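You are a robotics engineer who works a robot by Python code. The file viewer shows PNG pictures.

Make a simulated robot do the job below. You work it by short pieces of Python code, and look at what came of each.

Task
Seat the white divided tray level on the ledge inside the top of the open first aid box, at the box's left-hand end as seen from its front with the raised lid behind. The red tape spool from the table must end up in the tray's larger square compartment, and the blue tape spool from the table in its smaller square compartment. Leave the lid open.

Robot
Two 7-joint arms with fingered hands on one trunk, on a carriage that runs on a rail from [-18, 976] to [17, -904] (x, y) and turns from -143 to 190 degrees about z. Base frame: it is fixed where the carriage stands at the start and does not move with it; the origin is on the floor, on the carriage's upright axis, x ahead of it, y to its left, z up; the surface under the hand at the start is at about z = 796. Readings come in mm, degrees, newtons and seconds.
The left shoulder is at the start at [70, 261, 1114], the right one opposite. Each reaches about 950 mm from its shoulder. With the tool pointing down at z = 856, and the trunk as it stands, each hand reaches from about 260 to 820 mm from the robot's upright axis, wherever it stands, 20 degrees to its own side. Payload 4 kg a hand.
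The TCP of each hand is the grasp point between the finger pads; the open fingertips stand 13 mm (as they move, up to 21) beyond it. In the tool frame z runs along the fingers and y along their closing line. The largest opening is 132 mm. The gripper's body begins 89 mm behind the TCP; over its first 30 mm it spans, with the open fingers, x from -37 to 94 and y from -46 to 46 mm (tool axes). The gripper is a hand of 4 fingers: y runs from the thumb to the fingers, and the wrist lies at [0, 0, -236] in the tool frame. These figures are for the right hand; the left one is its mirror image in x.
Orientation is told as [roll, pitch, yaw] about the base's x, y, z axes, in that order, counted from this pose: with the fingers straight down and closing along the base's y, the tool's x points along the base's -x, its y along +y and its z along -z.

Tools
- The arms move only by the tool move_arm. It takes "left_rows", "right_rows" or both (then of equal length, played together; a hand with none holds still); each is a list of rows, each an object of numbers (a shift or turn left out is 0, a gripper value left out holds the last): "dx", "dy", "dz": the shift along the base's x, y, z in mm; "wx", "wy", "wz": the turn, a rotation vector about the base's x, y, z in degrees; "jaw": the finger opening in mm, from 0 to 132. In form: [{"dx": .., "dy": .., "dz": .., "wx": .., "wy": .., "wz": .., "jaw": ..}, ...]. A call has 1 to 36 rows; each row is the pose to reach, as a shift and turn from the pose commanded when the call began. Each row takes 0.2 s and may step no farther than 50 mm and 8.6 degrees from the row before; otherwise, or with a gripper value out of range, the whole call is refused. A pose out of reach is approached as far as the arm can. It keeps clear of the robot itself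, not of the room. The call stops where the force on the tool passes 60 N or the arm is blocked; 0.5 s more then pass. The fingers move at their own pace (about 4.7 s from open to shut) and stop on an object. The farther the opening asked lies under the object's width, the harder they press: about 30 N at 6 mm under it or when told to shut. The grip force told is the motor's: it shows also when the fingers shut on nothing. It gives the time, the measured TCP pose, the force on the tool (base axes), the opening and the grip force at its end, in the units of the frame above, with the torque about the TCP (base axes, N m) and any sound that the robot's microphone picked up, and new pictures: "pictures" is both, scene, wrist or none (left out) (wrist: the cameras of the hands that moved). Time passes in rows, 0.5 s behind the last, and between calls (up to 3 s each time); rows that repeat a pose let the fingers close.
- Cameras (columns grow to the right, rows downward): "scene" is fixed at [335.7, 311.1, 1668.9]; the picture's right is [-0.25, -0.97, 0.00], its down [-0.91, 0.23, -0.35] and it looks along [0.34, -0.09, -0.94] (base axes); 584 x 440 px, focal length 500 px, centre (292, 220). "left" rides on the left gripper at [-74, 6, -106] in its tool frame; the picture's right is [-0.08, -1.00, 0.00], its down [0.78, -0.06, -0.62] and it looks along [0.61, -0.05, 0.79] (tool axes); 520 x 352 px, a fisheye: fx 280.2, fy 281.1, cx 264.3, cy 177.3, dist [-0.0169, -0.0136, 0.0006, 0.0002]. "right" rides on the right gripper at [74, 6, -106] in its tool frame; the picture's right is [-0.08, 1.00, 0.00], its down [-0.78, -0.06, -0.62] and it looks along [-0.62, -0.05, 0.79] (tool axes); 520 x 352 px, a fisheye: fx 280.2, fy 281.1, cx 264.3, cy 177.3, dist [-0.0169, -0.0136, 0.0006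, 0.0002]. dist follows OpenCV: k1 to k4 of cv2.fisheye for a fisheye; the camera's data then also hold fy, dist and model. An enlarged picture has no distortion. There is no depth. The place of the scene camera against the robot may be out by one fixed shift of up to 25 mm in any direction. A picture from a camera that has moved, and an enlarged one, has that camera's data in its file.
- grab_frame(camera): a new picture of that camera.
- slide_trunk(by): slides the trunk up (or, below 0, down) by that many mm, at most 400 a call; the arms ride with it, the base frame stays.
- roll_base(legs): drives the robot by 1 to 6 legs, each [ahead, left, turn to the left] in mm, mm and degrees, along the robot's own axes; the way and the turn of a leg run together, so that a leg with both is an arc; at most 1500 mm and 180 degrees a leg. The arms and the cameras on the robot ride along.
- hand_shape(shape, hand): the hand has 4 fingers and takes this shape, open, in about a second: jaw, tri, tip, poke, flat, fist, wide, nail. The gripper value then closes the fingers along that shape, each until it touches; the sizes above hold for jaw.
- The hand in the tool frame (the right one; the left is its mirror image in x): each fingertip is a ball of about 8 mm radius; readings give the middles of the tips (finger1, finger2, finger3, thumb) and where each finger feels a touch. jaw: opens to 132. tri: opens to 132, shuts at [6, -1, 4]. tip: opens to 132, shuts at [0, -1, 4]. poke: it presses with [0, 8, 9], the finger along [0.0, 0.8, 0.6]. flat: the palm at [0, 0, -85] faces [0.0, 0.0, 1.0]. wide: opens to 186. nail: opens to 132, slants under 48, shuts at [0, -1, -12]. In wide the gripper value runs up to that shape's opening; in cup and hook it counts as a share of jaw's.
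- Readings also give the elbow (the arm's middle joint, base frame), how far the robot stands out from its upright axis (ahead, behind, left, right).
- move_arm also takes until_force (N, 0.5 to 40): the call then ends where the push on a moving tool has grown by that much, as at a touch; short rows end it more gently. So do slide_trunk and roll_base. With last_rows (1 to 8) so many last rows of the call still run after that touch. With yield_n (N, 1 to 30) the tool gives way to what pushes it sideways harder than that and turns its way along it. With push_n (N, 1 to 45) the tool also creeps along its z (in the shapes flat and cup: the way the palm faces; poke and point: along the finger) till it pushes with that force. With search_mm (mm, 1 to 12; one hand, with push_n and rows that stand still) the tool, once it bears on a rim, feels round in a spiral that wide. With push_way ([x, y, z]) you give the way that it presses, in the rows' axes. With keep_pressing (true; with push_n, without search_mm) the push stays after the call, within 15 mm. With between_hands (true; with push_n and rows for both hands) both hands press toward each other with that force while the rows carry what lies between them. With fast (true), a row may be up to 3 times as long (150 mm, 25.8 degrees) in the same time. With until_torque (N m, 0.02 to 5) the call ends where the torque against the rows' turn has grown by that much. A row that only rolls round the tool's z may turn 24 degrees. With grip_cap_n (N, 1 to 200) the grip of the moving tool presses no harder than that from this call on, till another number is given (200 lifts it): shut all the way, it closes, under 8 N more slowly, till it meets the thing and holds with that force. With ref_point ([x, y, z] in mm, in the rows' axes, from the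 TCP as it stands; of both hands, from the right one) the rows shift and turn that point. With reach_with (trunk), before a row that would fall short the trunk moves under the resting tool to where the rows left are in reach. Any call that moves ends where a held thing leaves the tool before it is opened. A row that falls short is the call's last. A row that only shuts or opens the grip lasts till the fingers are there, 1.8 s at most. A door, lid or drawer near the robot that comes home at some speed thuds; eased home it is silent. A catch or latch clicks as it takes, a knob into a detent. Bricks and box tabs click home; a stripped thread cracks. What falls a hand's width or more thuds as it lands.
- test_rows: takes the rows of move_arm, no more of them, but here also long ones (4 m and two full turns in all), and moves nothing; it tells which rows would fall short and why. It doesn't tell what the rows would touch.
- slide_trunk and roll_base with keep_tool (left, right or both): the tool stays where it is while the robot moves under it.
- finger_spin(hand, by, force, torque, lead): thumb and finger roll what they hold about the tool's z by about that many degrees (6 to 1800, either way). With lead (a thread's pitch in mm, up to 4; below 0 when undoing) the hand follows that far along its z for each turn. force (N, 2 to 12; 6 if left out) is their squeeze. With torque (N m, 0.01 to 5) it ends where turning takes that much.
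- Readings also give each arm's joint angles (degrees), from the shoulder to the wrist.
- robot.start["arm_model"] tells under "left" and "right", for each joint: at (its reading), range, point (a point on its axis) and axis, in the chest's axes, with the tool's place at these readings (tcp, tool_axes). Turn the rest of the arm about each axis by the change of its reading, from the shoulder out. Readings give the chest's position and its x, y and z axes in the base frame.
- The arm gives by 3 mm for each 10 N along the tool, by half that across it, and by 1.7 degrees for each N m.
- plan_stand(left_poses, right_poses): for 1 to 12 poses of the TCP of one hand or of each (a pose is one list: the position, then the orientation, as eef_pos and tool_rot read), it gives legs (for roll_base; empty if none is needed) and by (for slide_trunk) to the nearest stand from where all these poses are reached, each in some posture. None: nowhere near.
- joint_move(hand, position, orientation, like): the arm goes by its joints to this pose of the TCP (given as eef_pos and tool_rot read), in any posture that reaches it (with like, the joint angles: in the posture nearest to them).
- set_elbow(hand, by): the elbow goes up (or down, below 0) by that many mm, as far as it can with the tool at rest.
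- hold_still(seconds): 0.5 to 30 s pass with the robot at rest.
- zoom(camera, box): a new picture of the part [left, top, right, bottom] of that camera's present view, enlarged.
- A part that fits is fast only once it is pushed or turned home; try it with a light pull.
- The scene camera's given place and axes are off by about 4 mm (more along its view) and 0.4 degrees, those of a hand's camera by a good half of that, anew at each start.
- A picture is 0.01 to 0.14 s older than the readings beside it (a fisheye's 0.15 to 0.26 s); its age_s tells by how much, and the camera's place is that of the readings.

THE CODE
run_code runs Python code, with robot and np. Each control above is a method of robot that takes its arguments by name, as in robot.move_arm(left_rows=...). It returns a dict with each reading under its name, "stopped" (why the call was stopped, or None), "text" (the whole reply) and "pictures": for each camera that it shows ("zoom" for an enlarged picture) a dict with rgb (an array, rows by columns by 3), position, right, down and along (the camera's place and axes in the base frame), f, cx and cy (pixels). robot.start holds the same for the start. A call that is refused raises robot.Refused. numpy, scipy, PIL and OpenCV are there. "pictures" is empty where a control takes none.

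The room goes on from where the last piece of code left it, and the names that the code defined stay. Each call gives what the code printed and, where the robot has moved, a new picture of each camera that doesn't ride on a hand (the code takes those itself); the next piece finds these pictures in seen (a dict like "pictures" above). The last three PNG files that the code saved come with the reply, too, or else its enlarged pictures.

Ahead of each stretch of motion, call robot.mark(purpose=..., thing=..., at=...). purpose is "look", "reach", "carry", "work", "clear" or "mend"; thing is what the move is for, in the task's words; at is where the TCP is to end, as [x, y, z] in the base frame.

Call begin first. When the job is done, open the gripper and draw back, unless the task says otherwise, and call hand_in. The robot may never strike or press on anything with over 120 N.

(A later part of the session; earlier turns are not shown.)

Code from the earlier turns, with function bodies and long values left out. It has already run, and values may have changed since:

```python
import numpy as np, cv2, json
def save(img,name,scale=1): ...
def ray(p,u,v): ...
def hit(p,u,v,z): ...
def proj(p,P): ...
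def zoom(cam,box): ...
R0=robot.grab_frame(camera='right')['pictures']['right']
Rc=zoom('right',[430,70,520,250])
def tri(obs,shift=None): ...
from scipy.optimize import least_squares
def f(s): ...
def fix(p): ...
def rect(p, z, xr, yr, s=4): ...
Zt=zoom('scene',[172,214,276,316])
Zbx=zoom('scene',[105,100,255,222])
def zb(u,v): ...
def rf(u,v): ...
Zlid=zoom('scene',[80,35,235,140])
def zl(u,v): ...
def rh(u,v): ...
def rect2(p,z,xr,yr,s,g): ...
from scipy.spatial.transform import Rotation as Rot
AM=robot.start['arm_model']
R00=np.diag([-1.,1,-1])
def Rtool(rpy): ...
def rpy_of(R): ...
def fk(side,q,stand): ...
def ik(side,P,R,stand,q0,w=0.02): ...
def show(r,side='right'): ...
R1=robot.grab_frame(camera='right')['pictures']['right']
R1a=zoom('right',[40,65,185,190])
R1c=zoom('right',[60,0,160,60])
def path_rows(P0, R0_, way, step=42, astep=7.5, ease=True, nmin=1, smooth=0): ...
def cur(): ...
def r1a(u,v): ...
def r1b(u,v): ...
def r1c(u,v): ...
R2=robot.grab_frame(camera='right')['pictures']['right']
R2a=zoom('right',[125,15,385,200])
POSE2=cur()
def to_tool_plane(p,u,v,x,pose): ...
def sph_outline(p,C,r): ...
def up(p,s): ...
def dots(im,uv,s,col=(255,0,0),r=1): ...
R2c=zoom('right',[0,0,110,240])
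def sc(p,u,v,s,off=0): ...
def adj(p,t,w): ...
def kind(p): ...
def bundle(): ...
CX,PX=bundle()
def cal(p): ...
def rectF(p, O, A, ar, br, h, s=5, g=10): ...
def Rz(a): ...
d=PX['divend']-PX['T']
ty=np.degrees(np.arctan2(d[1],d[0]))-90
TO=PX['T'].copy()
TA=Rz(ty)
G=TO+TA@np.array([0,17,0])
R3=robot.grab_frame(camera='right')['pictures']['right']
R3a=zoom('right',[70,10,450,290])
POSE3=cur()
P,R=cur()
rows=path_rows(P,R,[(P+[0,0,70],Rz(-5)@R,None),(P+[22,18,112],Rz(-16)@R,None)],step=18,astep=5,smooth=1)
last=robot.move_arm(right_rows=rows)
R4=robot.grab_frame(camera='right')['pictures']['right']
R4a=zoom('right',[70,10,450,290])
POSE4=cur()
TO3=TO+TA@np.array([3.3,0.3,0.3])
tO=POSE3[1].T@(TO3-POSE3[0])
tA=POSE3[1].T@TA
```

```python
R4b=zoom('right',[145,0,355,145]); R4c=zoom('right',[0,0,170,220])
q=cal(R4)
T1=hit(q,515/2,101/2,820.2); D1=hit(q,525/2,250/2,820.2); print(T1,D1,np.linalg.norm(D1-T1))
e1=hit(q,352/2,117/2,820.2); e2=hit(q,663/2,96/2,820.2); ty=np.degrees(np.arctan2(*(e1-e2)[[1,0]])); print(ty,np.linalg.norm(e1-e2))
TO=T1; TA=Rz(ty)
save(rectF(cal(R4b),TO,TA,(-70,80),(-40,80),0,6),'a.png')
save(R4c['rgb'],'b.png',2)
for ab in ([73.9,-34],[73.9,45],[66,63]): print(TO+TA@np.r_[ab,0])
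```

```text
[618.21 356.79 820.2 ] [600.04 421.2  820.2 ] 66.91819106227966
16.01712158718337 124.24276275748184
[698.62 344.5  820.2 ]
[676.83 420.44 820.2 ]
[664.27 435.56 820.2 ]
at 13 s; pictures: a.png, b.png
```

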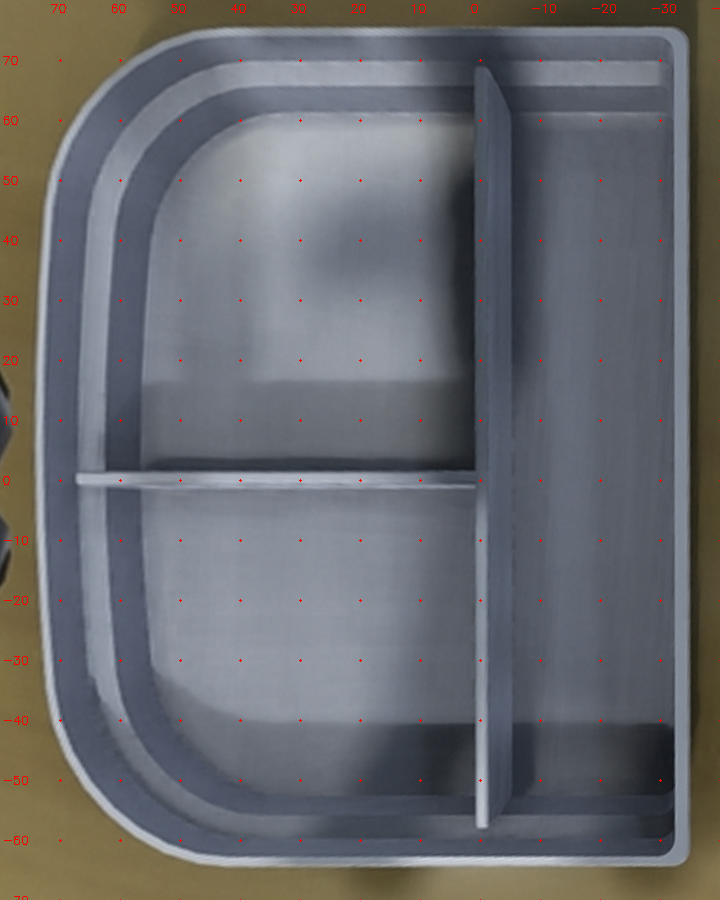

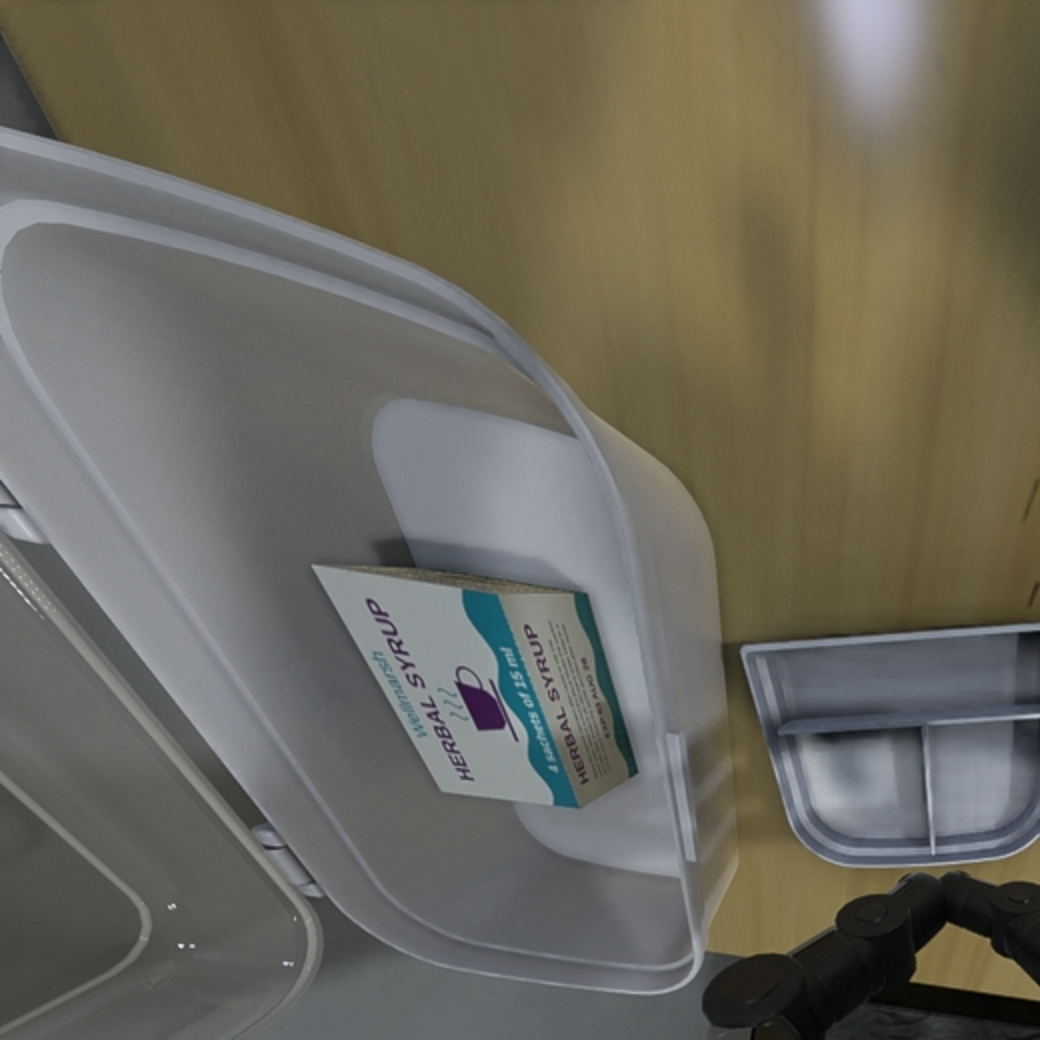

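```python
def resect(p,obs,st=1.5,sw=0.15,verbose=True):
    # small pose correction of one hand-camera view from known points; obs: list of ((pic,u,v),P)
    def f(x):
        res=[]
        for (q,u,v),Pk in obs:
            o,d=ray(adj(cal(q),x[:3],x[3:]),u,v); res.append((np.eye(3)-np.outer(d,d))@(Pk-o)/0.35)
        return np.concatenate(res+[x[:3]/st,x[3:]/sw])
    s=least_squares(f,np.zeros(6))
    if verbose: print('before',np.linalg.norm(f(np.zeros(6))[:-6].reshape(-1,3),axis=1)*.35,'after',np.linalg.norm(s.fun[:-6].reshape(-1,3),axis=1)*.35,'shift',adj(cal(p),s.x[:3],s.x[3:])['position']-cal(p)['position'],s.x[3:])
    return lambda q: adj(cal(q),s.x[:3],s.x[3:])
o4=[(sc(R4c,312,565,2),PX['sy2']),(sc(R4c,441,791,2),PX['sy1']),(sc(R4c,496,593,2),PX['sy3']),(sc(R4c,579,808,2),PX['sy4']),(sc(R4c,638,773,2),PX['sybot']),(sc(R4c,1030,499,2),PX['knot3'])]
c4=resect(R4c,o4)
q=c4(R4); T1=hit(q,515/2,101/2,820.2); D1=hit(q,525/2,250/2,820.2); print(T1,D1)
TO=T1
print(R4c['position'],POSE4[0]+POSE4[1]@np.array([74,6,-106]), R2c['position'],POSE2[0]+POSE2[1]@np.array([74,6,-106]), R3a['position'],POSE3[0]+POSE3[1]@np.array([74,6,-106]))
save(rectF(c4(R4b),TO,TA,(-70,80),(-40,80),0,6),'a.png')
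Zn=zoom('scene',[80,35,235,140]); save(np.hstack([Zn['rgb'],np.clip(np.abs(Zn['rgb'].astype(int)-Zlid['rgb'])*4,0,255)]),'b.png')
```

```text
before [2.45 2.72 2.72 2.55 1.94 1.52] after [0.37 0.13 0.32 0.3  0.38 0.15] shift [-0.61  1.7  -1.92] [ 0.08  0.1  -0.15]
[617.59 357.74 820.2 ] [599.4  421.45 820.2 ]
[ 621.8  308.1 1034.3] [ 621.62  308.86 1032.69] [617.2 298.4 972.4] [616.71 297.78 974.1 ] [620.6 299.  922.8] [619.46 297.05 924.06]
at 13 s; pictures: a.png, b.png
```

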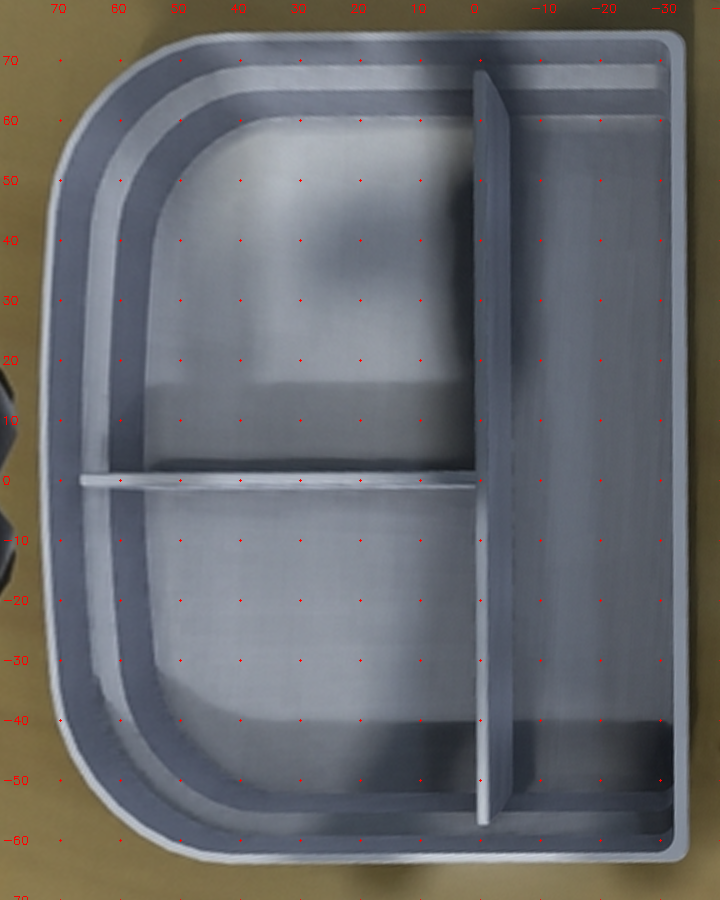

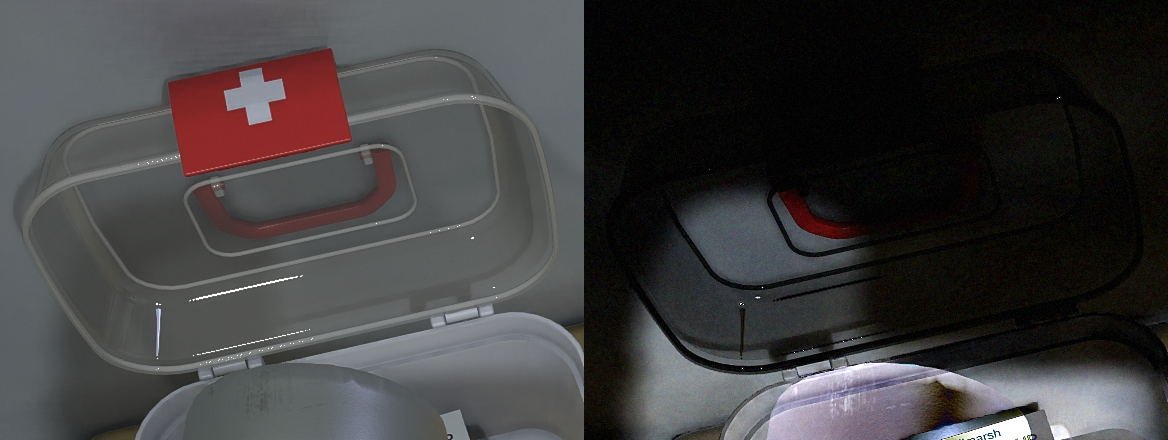

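```python
def camA(p): return np.stack([p['right'],p['down'],p['along']],1)
MR=np.array(AM['right']['tool_axes'])@camA(R0); MT=np.array([74,6,-106.3])
def pose_cam(p):
    R=Rot.from_matrix(camA(p)@MR.T).as_matrix(); return np.array(p['position'])-R@MT,R
cm=[[650.5,607,1089.3],[582,362.3,866.1],[582.9,362.4,816.5],[604.9,380.4,928.5]]
offs=[]
for q,c in zip((R1,R2,R3,R4),cm):
    P,R=pose_cam(q); print(P,P-c,rpy_of(R)); offs.append(P-c)
offs+=[[0,0,0],[-0.9,-0.2,1.5],[1.1,0.8,2.1],[0.3,1.6,-1.3]]
CP=np.array(cm[-1])+np.mean(offs,0); CR=Rtool([0,-0.35,107.2]); print(CP)
def go(way,extra=None,pic='none',test=False,kw={},**k):
    global CP,CR,last
    rows=path_rows(CP,CR,way,**k)
    if extra: rows+=[dict(rows[-1],**e) for e in extra]
    if test: print(len(rows),robot.test_rows(right_rows=rows)['text']); return
    last=robot.move_arm(right_rows=rows,**kw)
    if last['stopped'] is None: CP=np.array(way[-1][0],float); CR=way[-1][1]
    else: CP,CR=cur()
    t=last['text']; print(len(rows),'rows; stopped:',last['stopped'],'| cmd',CP,rpy_of(CR),'heard',last.get('heard'))
    print('\n'.join(l for l in t.split('\n') if not l.startswith(('left','trunk','robot x','stands','chest axes','right joints','right_elbow'))))
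robot.mark(purpose='mend',thing='white divided tray',at=(TO+TA@np.array([-11.5,-16.5,-4.7])).round(1).tolist())
last=robot.hand_shape(shape='jaw',hand='right')
ty=16.1; TA=Rz(ty)
G=TO+TA@np.array([-11.5,-16.5,0]); G[2]=845
go([(G+[0,4,30],Rtool([0,0,ty+14]),50),(G,Rtool([0,0,ty]),50)],step=20,astep=7.5,smooth=2)
R5=robot.grab_frame(camera='right')['pictures']['right']; save(R5['rgb'],'a.png',2)
R5a=zoom('right',[150,20,450,280]); print(pose_cam(R5)[0],rpy_of(pose_cam(R5)[1]))
save(rectF(cal(R5a),TO,TA,(-70,80),(-40,80),0,6),'b.png')
```

```text
[ 652.88  606.52 1088.36] [ 2.38 -0.48 -0.94] [ 0.01 -0.05 11.58]
[581.45 362.76 865.67] [-0.55  0.46 -0.43] [ -0.03   0.34 123.77]
[584.72 364.75 816.97] [1.82 2.35 0.47] [ -0.04  -0.36 123.27]
[605.51 381.18 928.44] [ 0.61  0.78 -0.06] [  0.1   -0.35 107.02]
[605.5  381.06 928.67]
14 rows; stopped: None | cmd [611.12 338.7  845.  ] [ 0.   0.  16.1] heard None
time_s: 17.6
right_eef_pos: [609.8, 339.4, 845.5]
right_tool_rot: [-0.2, 0.2, 16.4]
right_contact_force: [0.0, -0.3, -0.2]
right_moment: [0.01, 0.01, -0.03]
right_width: 50.2
right_gripper_force: 0.0
right_shape: jaw
right_fingertips: [[23.3, 33.4, 5.1], [-0.3, 33.2, 5.3], [-23.3, 33.7, 5.4], [-0.1, -34.3, 3.0]]
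right_joint angles: [84.0, 49.0, -87.3, 111.0, 85.7, -89.9, -32.7]
chest position: [-9.8, 492.5, 1113.9]
[610.27 338.88 844.84] [-0.07  0.29 16.18]
at 18 s; pictures: scene, a.png, b.png
```

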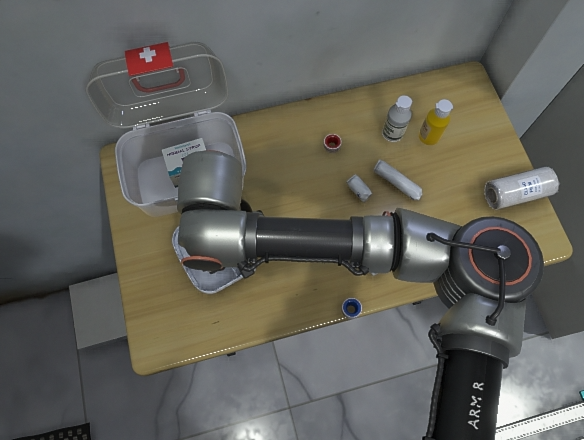

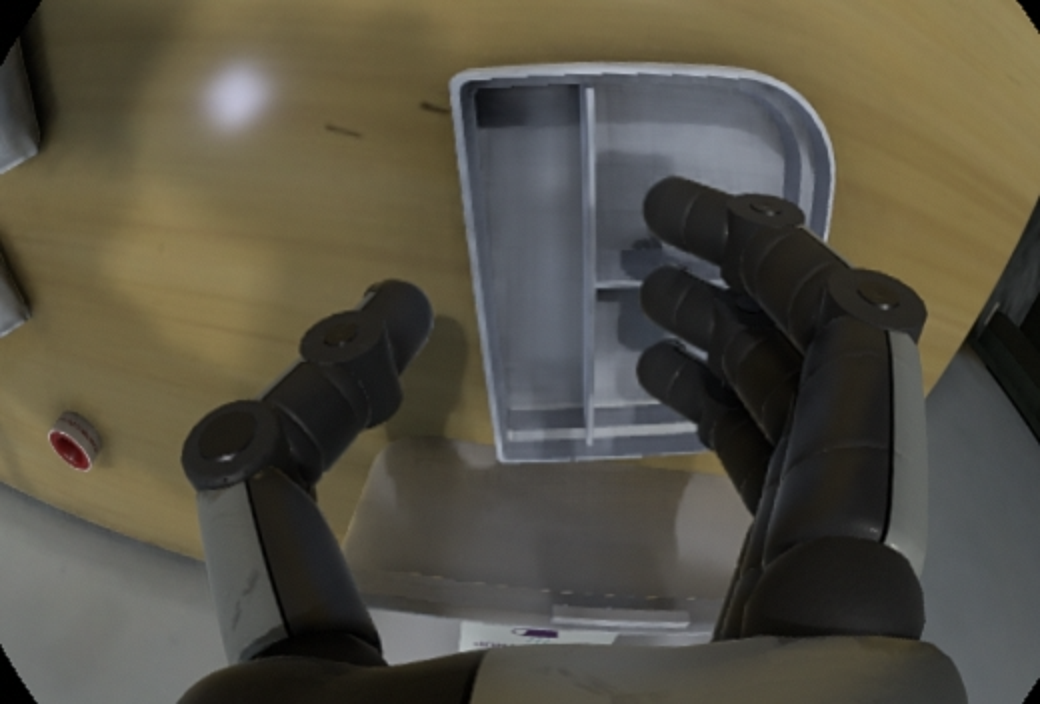

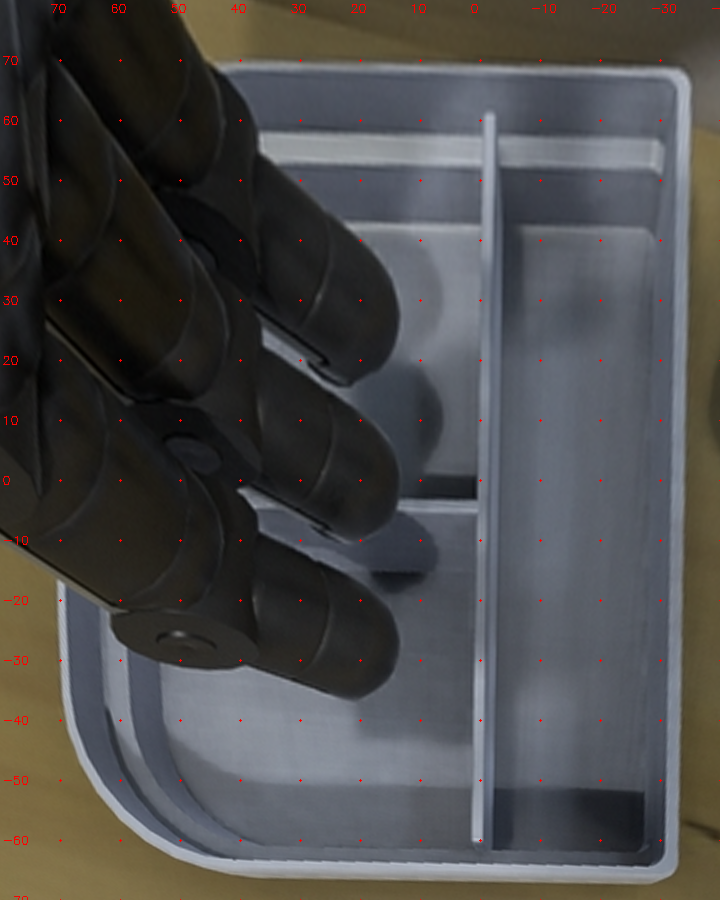

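```python
F5=zoom('right',[290,75,400,215]); T5=zoom('right',[160,125,235,200]); PS5=pose_cam(R5)
P,R=PS5
a=up(F5,1.7)
for x in (23,0,-23): dots(a,sph_outline(cal(F5),P+R@np.array([x,33.4,5.3]),8),1.7)
b=up(T5,1.7); dots(b,sph_outline(cal(T5),P+R@np.array([0,-34.5,3.8]),9),1.7)
save(np.hstack([b,a]),'a.png')
P,R=pose_cam(R1); c=up(R1,3)
for x in (23,0,-23): dots(c,sph_outline(cal(R1),P+R@np.array([x,74.2,5.3]),8),3)
dots(c,sph_outline(cal(R1),P+R@np.array([0,-75.3,4.2]),9),3)
save(c,'b.png')
save(R5a['rgb'],'c.png',2)
```

```text
at 18 s; pictures: a.png, b.png, c.png
```

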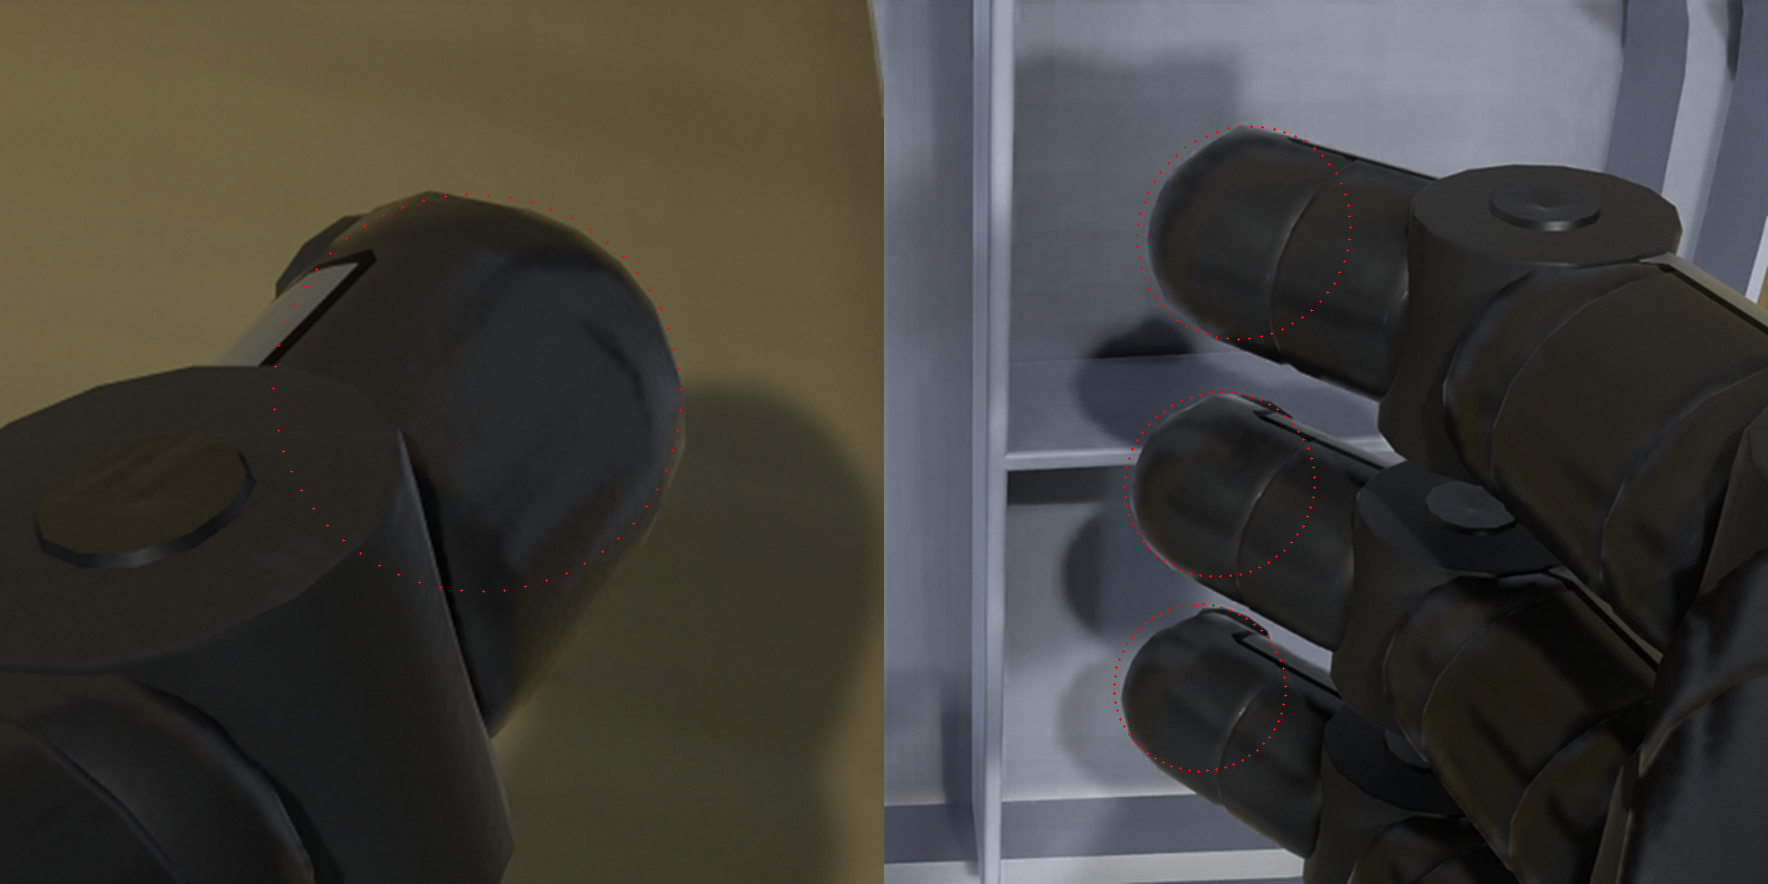

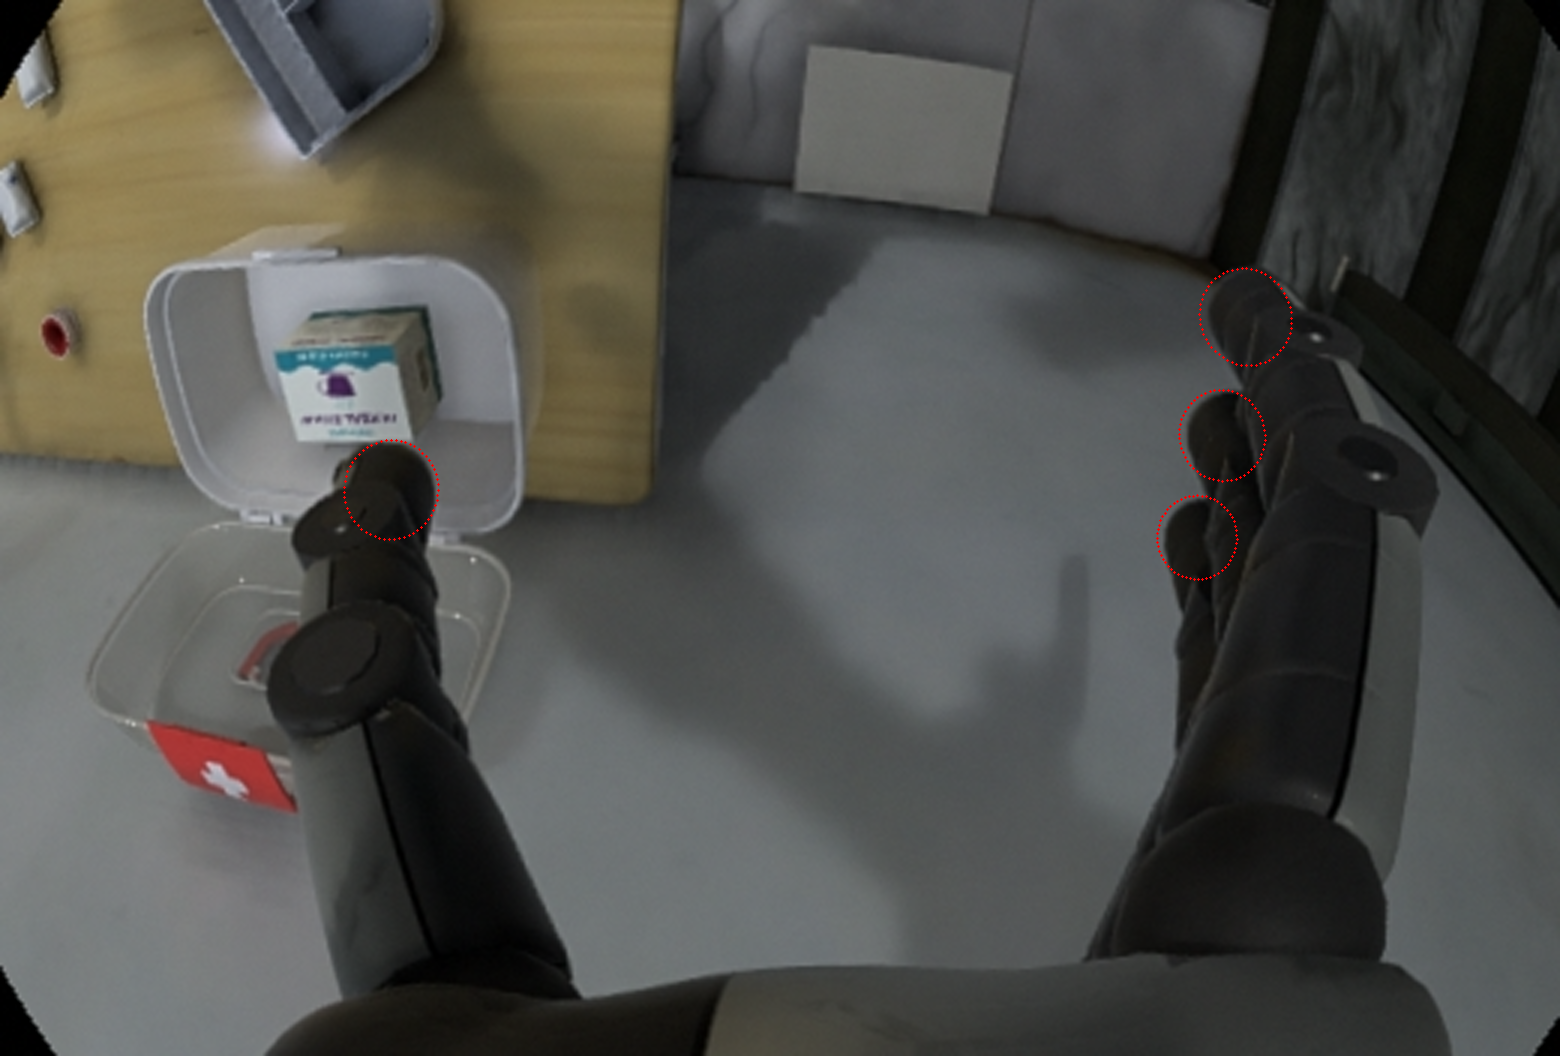

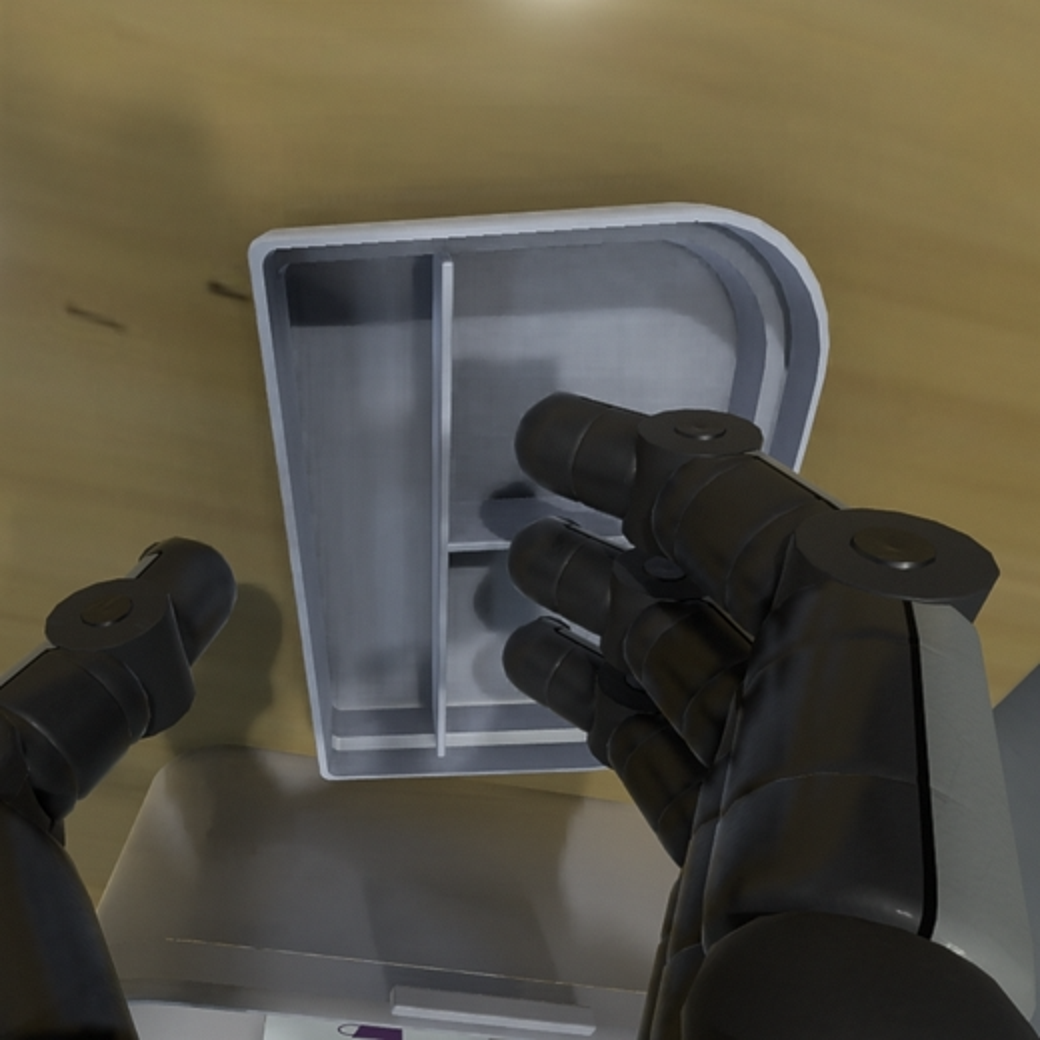

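```python
def fit_lines(p,O,A,ar,br,s,items,tilt=0.3,h=0):
    # items: (u,v,axis,value) picked in a rectF picture of the top plane
    o=np.array(p['position']); ds=[O+A@np.array([ar[1]-v/s,br[1]-u/s,h])-o for u,v,_,_ in items]
    def f(x):
        A2=A@Rot.from_rotvec(np.radians(x[3:])).as_matrix(); O2=O+A@x[:3]; oo=A2.T@(o-O2); res=[]
        for d,(u,v,ax,val) in zip(ds,items):
            d=A2.T@d; Q=oo-d*oo[2]/d[2]; res.append(((Q[ax]-val) if not callable(val) else val(Q))/0.3)
        return np.r_[res,x[3:5]/tilt]
    r=least_squares(f,np.zeros(6)); print('fit',r.x,'res',r.fun[:-2]*.3)
    return O+A@r.x[:3],A@Rot.from_rotvec(np.radians(r.x[3:])).as_matrix()
items=[(250,66,0,73.1),(660,72,0,73.1),(270,865,0,-62.4),(640,870,0,-62.4),(683,110,1,-32.9),(672,840,1,-32.9),(489,120,1,0),(477,835,1,0),(410,505,0,0),(470,507,0,0),(62,590,1,71.3)]
for t in (0.3,3):
    O5,A5=fit_lines(cal(R5a),TO,TA,(-70,80),(-40,80),6,items,tilt=t)
    print(O5,'TCP in tray frame',A5.T@(PS5[0]-O5),rpy_of(A5.T@PS5[1]))
print(hit(*sc(cal(R5a),95,318,2),798.1),PX['knot3'],hit(cal(R5),70/2,451/2,815),PX['red'])
```

```text
fit [-2.12 -0.26 -2.87  0.01 -0.36 -0.88] res [ 0.16  0.23  0.33  0.45 -0.06 -0.21 -0.07  0.17 -0.5  -0.68  0.16]
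[615.63 356.9  817.33] TCP in tray frame [ -9.73 -15.97  27.57] [-0.08  0.65  0.96]
fit [-2.01 -0.24 -3.23  0.13 -0.64 -0.86] res [-0.02  0.19  0.34  0.46 -0.11 -0.32 -0.1   0.22 -0.39 -0.56  0.31]
[615.72 356.95 816.97] TCP in tray frame [ -9.7  -15.93  28.01] [-0.2   0.93  0.95]
[588.1  276.62 798.1 ] [593.74 274.91 798.14] [761.8  115.39 815.  ] [777.81 110.95 814.37]
at 18 s; pictures: none, as the robot has not moved
```

```python
dP=A5@(np.array([-11.5,-16.5,-4.3])-np.array([-9.7,-16,27.7]))
Rt=Rtool([0,-0.4,ty-0.95])
robot.mark(purpose='mend',thing='white divided tray',at=(CP+dP).round(1).tolist())
go([(CP+dP*[1,1,0.35],Rt,None),(CP+dP,Rt,None)],step=6,kw=dict(until_force=5))
if last['stopped'] is None:
    go([(CP,CR,0)],ease=False,extra=[{}],kw=dict(grip_cap_n=16))
R6=robot.grab_frame(camera='right')['pictures']['right']; save(R6['rgb'],'a.png',2)
R6a=zoom('right',[170,20,490,300]); PS6=pose_cam(R6); print(PS6[0],rpy_of(PS6[1]))
tA=R00.copy(); tO=-R00@np.array([-11.5,-16.5,-4.3])
save(rectF(cal(R6a),PS6[0]+PS6[1]@tO,PS6[1]@tA,(-70,80),(-40,80),0,6),'b.png')
```

```text
7 rows; stopped: None | cmd [609.84 337.91 812.98] [ 0.   -0.4  15.15] heard None
time_s: 19.3
right_eef_pos: [609.0, 337.4, 813.3]
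right_tool_rot: [0.1, -0.5, 15.2]
right_contact_force: [-0.4, -0.2, 1.2]
right_moment: [0.02, 0.01, -0.05]
right_width: 50.2
right_gripper_force: 0.0
right_shape: jaw
right_fingertips: [[23.3, 33.4, 5.1], [-0.3, 33.2, 5.3], [-23.3, 33.7, 5.4], [-0.1, -34.3, 3.0]]
right_touch: [-, [3.8, 33.3, 14.1], -, -]
right_joint angles: [80.7, 49.4, -88.5, 111.2, 82.0, -86.7, -31.7]
chest position: [-10.1, 492.7, 1113.9]
2 rows; stopped: None | cmd [609.84 337.91 812.98] [ 0.   -0.4  15.15] heard None
time_s: 21.4
right_eef_pos: [609.0, 337.4, 813.3]
right_tool_rot: [0.2, -0.5, 15.2]
right_contact_force: [0.4, -0.6, 1.9]
right_mean force: [0.1, 0.1, 0.93]
right_moment: [0.12, 0.1, -0.02]
right_width: 30.1
right_gripper_force: 16.1
right_shape: jaw
right_fingertips: [[23.0, 17.6, 5.1], [1.1, 17.8, 4.9], [-23.2, 18.2, 3.9], [0.5, -29.6, 3.4]]
right_touch: [[23.7, 14.0, 8.0], [0.0, 13.1, 5.9], [-23.2, 11.8, 5.4], [0.3, -22.1, 3.0]]
right_joint angles: [80.7, 49.4, -88.4, 111.2, 82.1, -86.6, -31.7]
chest position: [-10.0, 492.8, 1113.9]
[609.5  337.22 813.75] [ 0.21 -0.51 15.18]
at 21 s; pictures: scene, a.png, b.png
```

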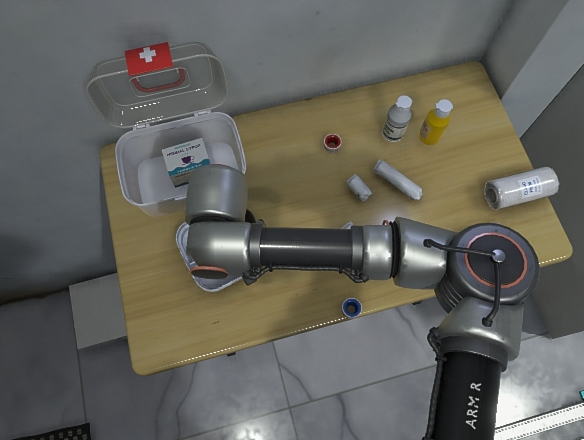

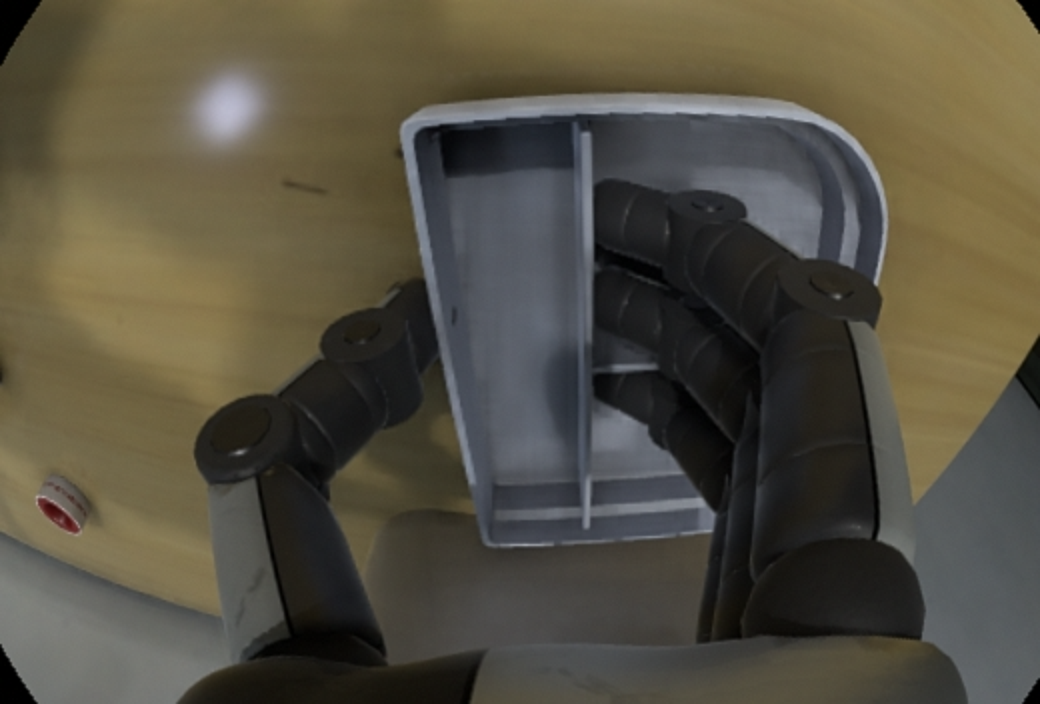

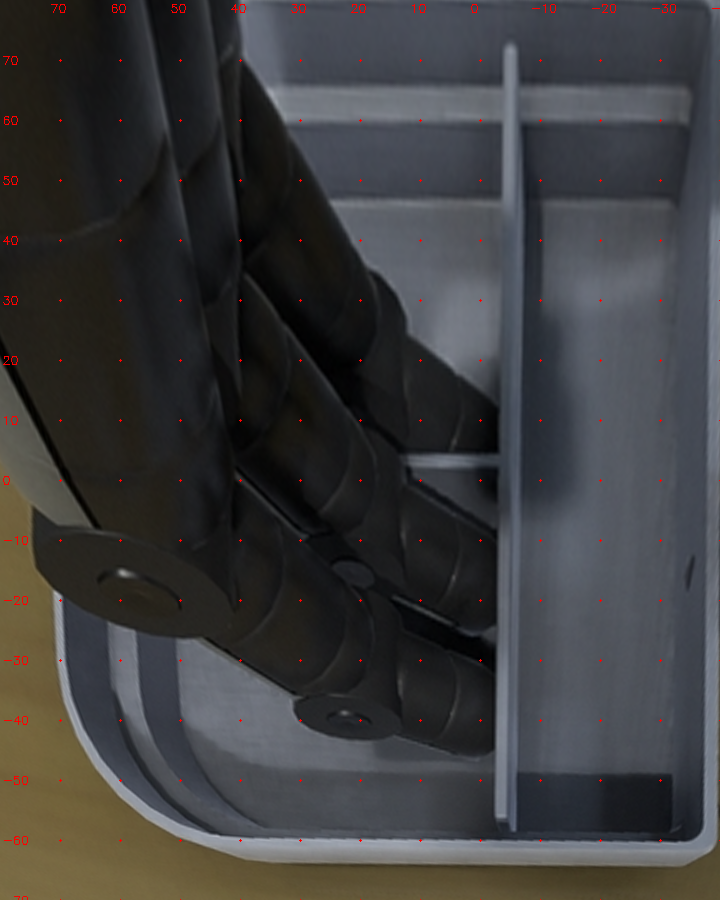

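```python
robot.mark(purpose='carry',thing='white divided tray',at=[755,409,882])
go([(CP+[-8,0,20],CR,None)],step=6,extra=[{},{}])
R7=robot.grab_frame(camera='right')['pictures']['right']; save(R7['rgb'],'a.png',2)
R7a=zoom('right',[170,20,490,300]); PS7=pose_cam(R7); print(PS7[0],rpy_of(PS7[1]))
tO=-R00@np.array([-12,-11.5,-7])
save(np.hstack([rectF(cal(q),ps[0]+ps[1]@tO,ps[1]@tA,(-70,80),(-40,80),0,6) for q,ps in ((R6a,PS6),(R7a,PS7))]),'b.png')
```

```text
7 rows; stopped: None | cmd [601.84 337.91 832.98] [ 0.   -0.4  15.15] heard None
time_s: 22.9
right_eef_pos: [602.7, 337.9, 833.8]
right_tool_rot: [0.1, -0.5, 15.2]
right_contact_force: [0.2, 1.0, -0.5]
right_mean force: [0.1, -0.09, -0.36]
right_moment: [0.02, 0.0, 0.03]
right_width: 30.1
right_gripper_force: 15.2
right_shape: jaw
right_fingertips: [[23.2, 19.6, 5.1], [1.1, 17.8, 4.9], [-23.2, 18.2, 3.9], [0.5, -29.6, 3.4]]
right_touch: [[23.3, 13.4, 5.5], [-0.4, 13.5, 5.3], [-23.3, 11.7, 4.5], [-0.3, -21.9, 3.2]]
right_joint angles: [82.2, 50.2, -87.3, 113.4, 83.7, -88.7, -30.5]
chest position: [-9.9, 492.8, 1113.9]
[601.48 337.48 833.61] [ 0.15 -0.48 15.17]
at 23 s; pictures: scene, a.png, b.png
```

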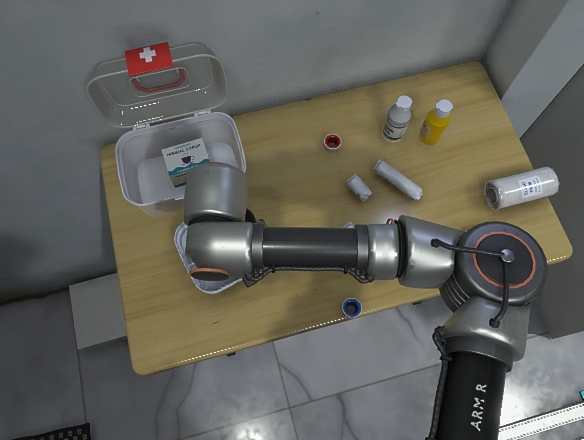

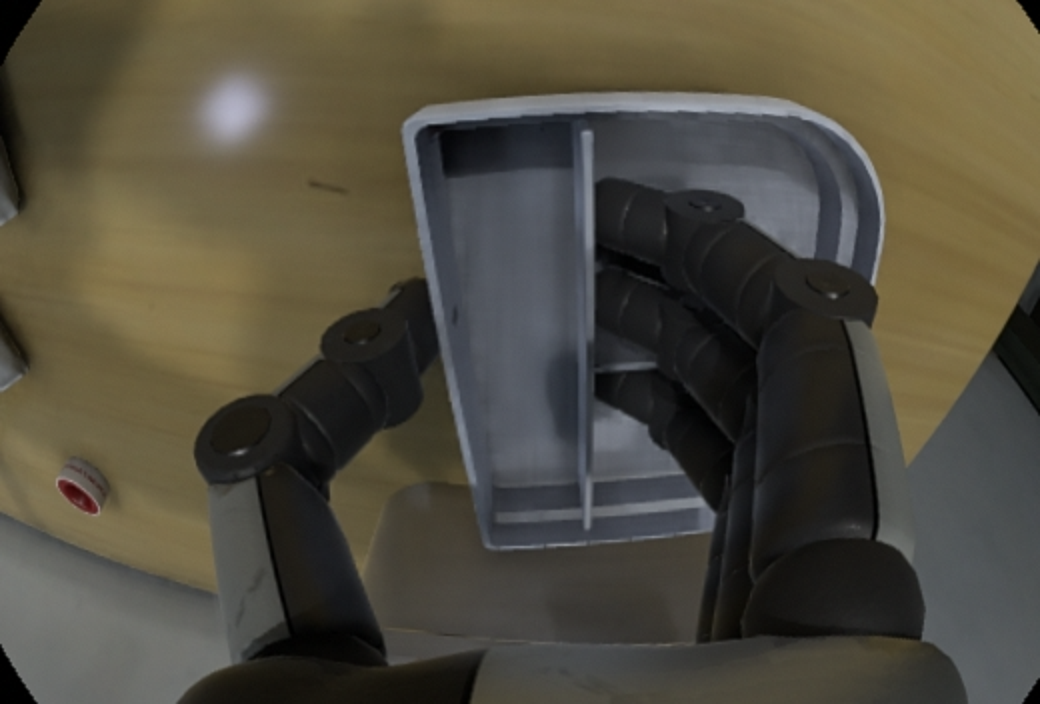

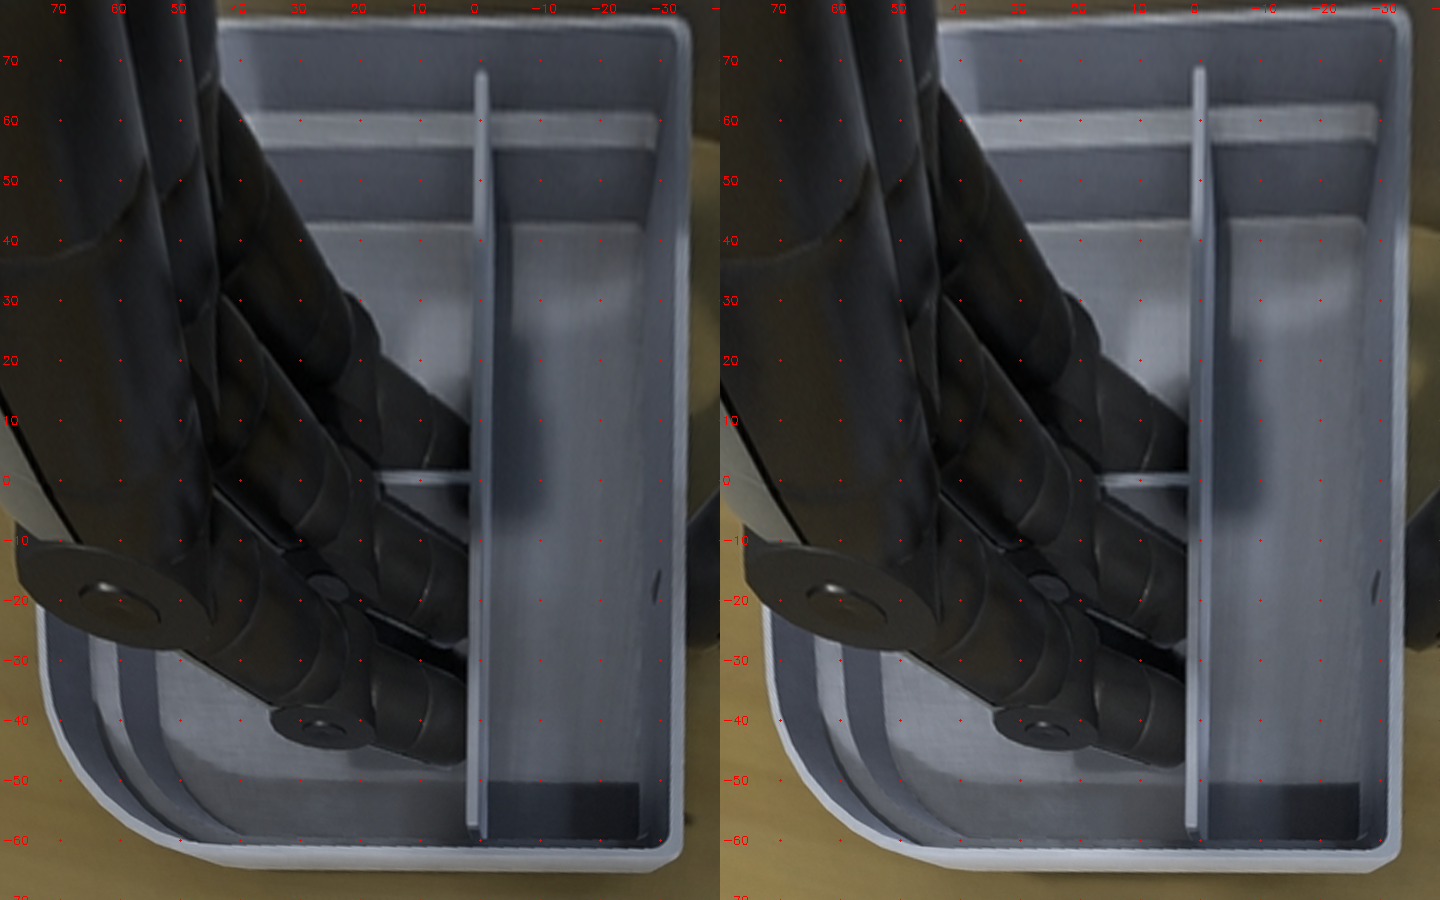

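```python
R7r=zoom('right',[10,210,80,280]); R7k=zoom('right',[130,60,200,130])
def it7(o=720): return [(950-o,30,0,73.1),(1385-o,10,0,73.1),(960-o,855,0,-62.4),(1370-o,856,0,-62.4),(1403-o,60,1,-32.9),(1395-o,820,1,-32.9),(1199-o,80,1,0),(1191-o,815,1,0),(1105-o,481,0,0),(1185-o,479,0,0),(768-o,640,1,71.0)]
Oa,Aa=PS7[0]+PS7[1]@tO,PS7[1]@tA
O7,A7=fit_lines(cal(R7a),Oa,Aa,(-70,80),(-40,80),6,it7(),tilt=3)
it6=[(230,24,0,73.1),(665,20,0,73.1),(240,852,0,-62.4),(650,852,0,-62.4),(684,70,1,-32.9),(676,820,1,-32.9),(481,80,1,0),(473,815,1,0),(385,480,0,0),(465,481,0,0),(43,640,1,71.0)]
O6,A6=fit_lines(cal(R6a),PS6[0]+PS6[1]@tO,PS6[1]@tA,(-70,80),(-40,80),6,it6,tilt=3)
print('on table',O6,Rot.from_matrix(A6).as_euler('xyz',degrees=True),'lifted',O7,Rot.from_matrix(A7).as_euler('xyz',degrees=True))
e6=Rot.from_matrix(A6).as_euler('xyz',degrees=True); e7=Rot.from_matrix(A7).as_euler('xyz',degrees=True)
Anow=Rot.from_euler('xyz',[e7[0]-e6[0],e7[1]-e6[1],e7[2]],degrees=True).as_matrix()
BO=np.array([767.15,419.5,887]); BA=Rz(0.57)
Rt=BA@Anow.T@CR; H=BO+BA@np.array([-12,-11.5,-7+36]); print(H,rpy_of(Rt))
robot.mark(purpose='carry',thing='white divided tray',at=[755,408,879])
go([(np.array([597,345,900]),Rz(5)@Rt,None),(np.array([612,356,932]),Rz(2)@Rt,None),(H+[-25,-6,14],Rt,None),(H,Rt,None)],step=17,smooth=1,extra=[{}])
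R8=robot.grab_frame(camera='right')['pictures']['right']; save(R8['rgb'],'a.png',2)
R8a=zoom('right',[170,20,490,300]); PS8=pose_cam(R8); print(PS8[0],rpy_of(PS8[1]))
save(np.hstack([rectF(cal(q),ps[0]+ps[1]@tO,ps[1]@tA,(-70,80),(-40,80),0,6) for q,ps in ((R7a,PS7),(R8a,PS8))]),'b.png')
```

```text
fit [-1.01  0.76  2.09 -1.85 -0.67 -0.56] res [-0.05  0.28  0.49  0.48 -0.06 -0.29 -0.18  0.1  -0.65 -0.55  0.43]
fit [-0.59  0.42  1.62 -0.49 -0.57 -0.52] res [-0.02  0.32  0.47  0.95 -0.26 -0.35 -0.16  0.17 -0.79 -0.93  0.6 ]
on table [617.32 351.66 822.52] [-0.27 -1.08 14.67] lifted [608.81 352.14 842.83] [-1.7  -1.16 14.63]
[755.26 407.88 916.  ] [ 1.42 -0.34  1.09]
18 rows; stopped: None | cmd [755.26 407.88 916.  ] [ 1.42 -0.34  1.09] heard None
time_s: 26.9
right_eef_pos: [755.4, 407.5, 915.4]
right_tool_rot: [1.3, -0.6, 1.0]
right_contact_force: [0.1, 0.3, -0.8]
right_moment: [0.01, 0.01, 0.01]
right_width: 31.0
right_gripper_force: 15.7
right_shape: jaw
right_fingertips: [[22.2, 17.9, 4.9], [1.1, 17.8, 4.9], [-23.2, 18.2, 3.9], [0.5, -29.6, 3.4]]
right_touch: [[22.5, 12.8, 5.7], [-0.7, 12.5, 4.6], [-22.8, 12.3, 5.5], [0.5, -22.1, 3.5]]
right_joint angles: [90.4, 25.3, -84.0, 67.5, 88.4, -94.3, -37.2]
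chest position: [-8.3, 493.7, 1113.2]
[755.87 408.39 914.5 ] [ 1.51 -0.55  0.91]
at 27 s; pictures: scene, a.png, b.png
```

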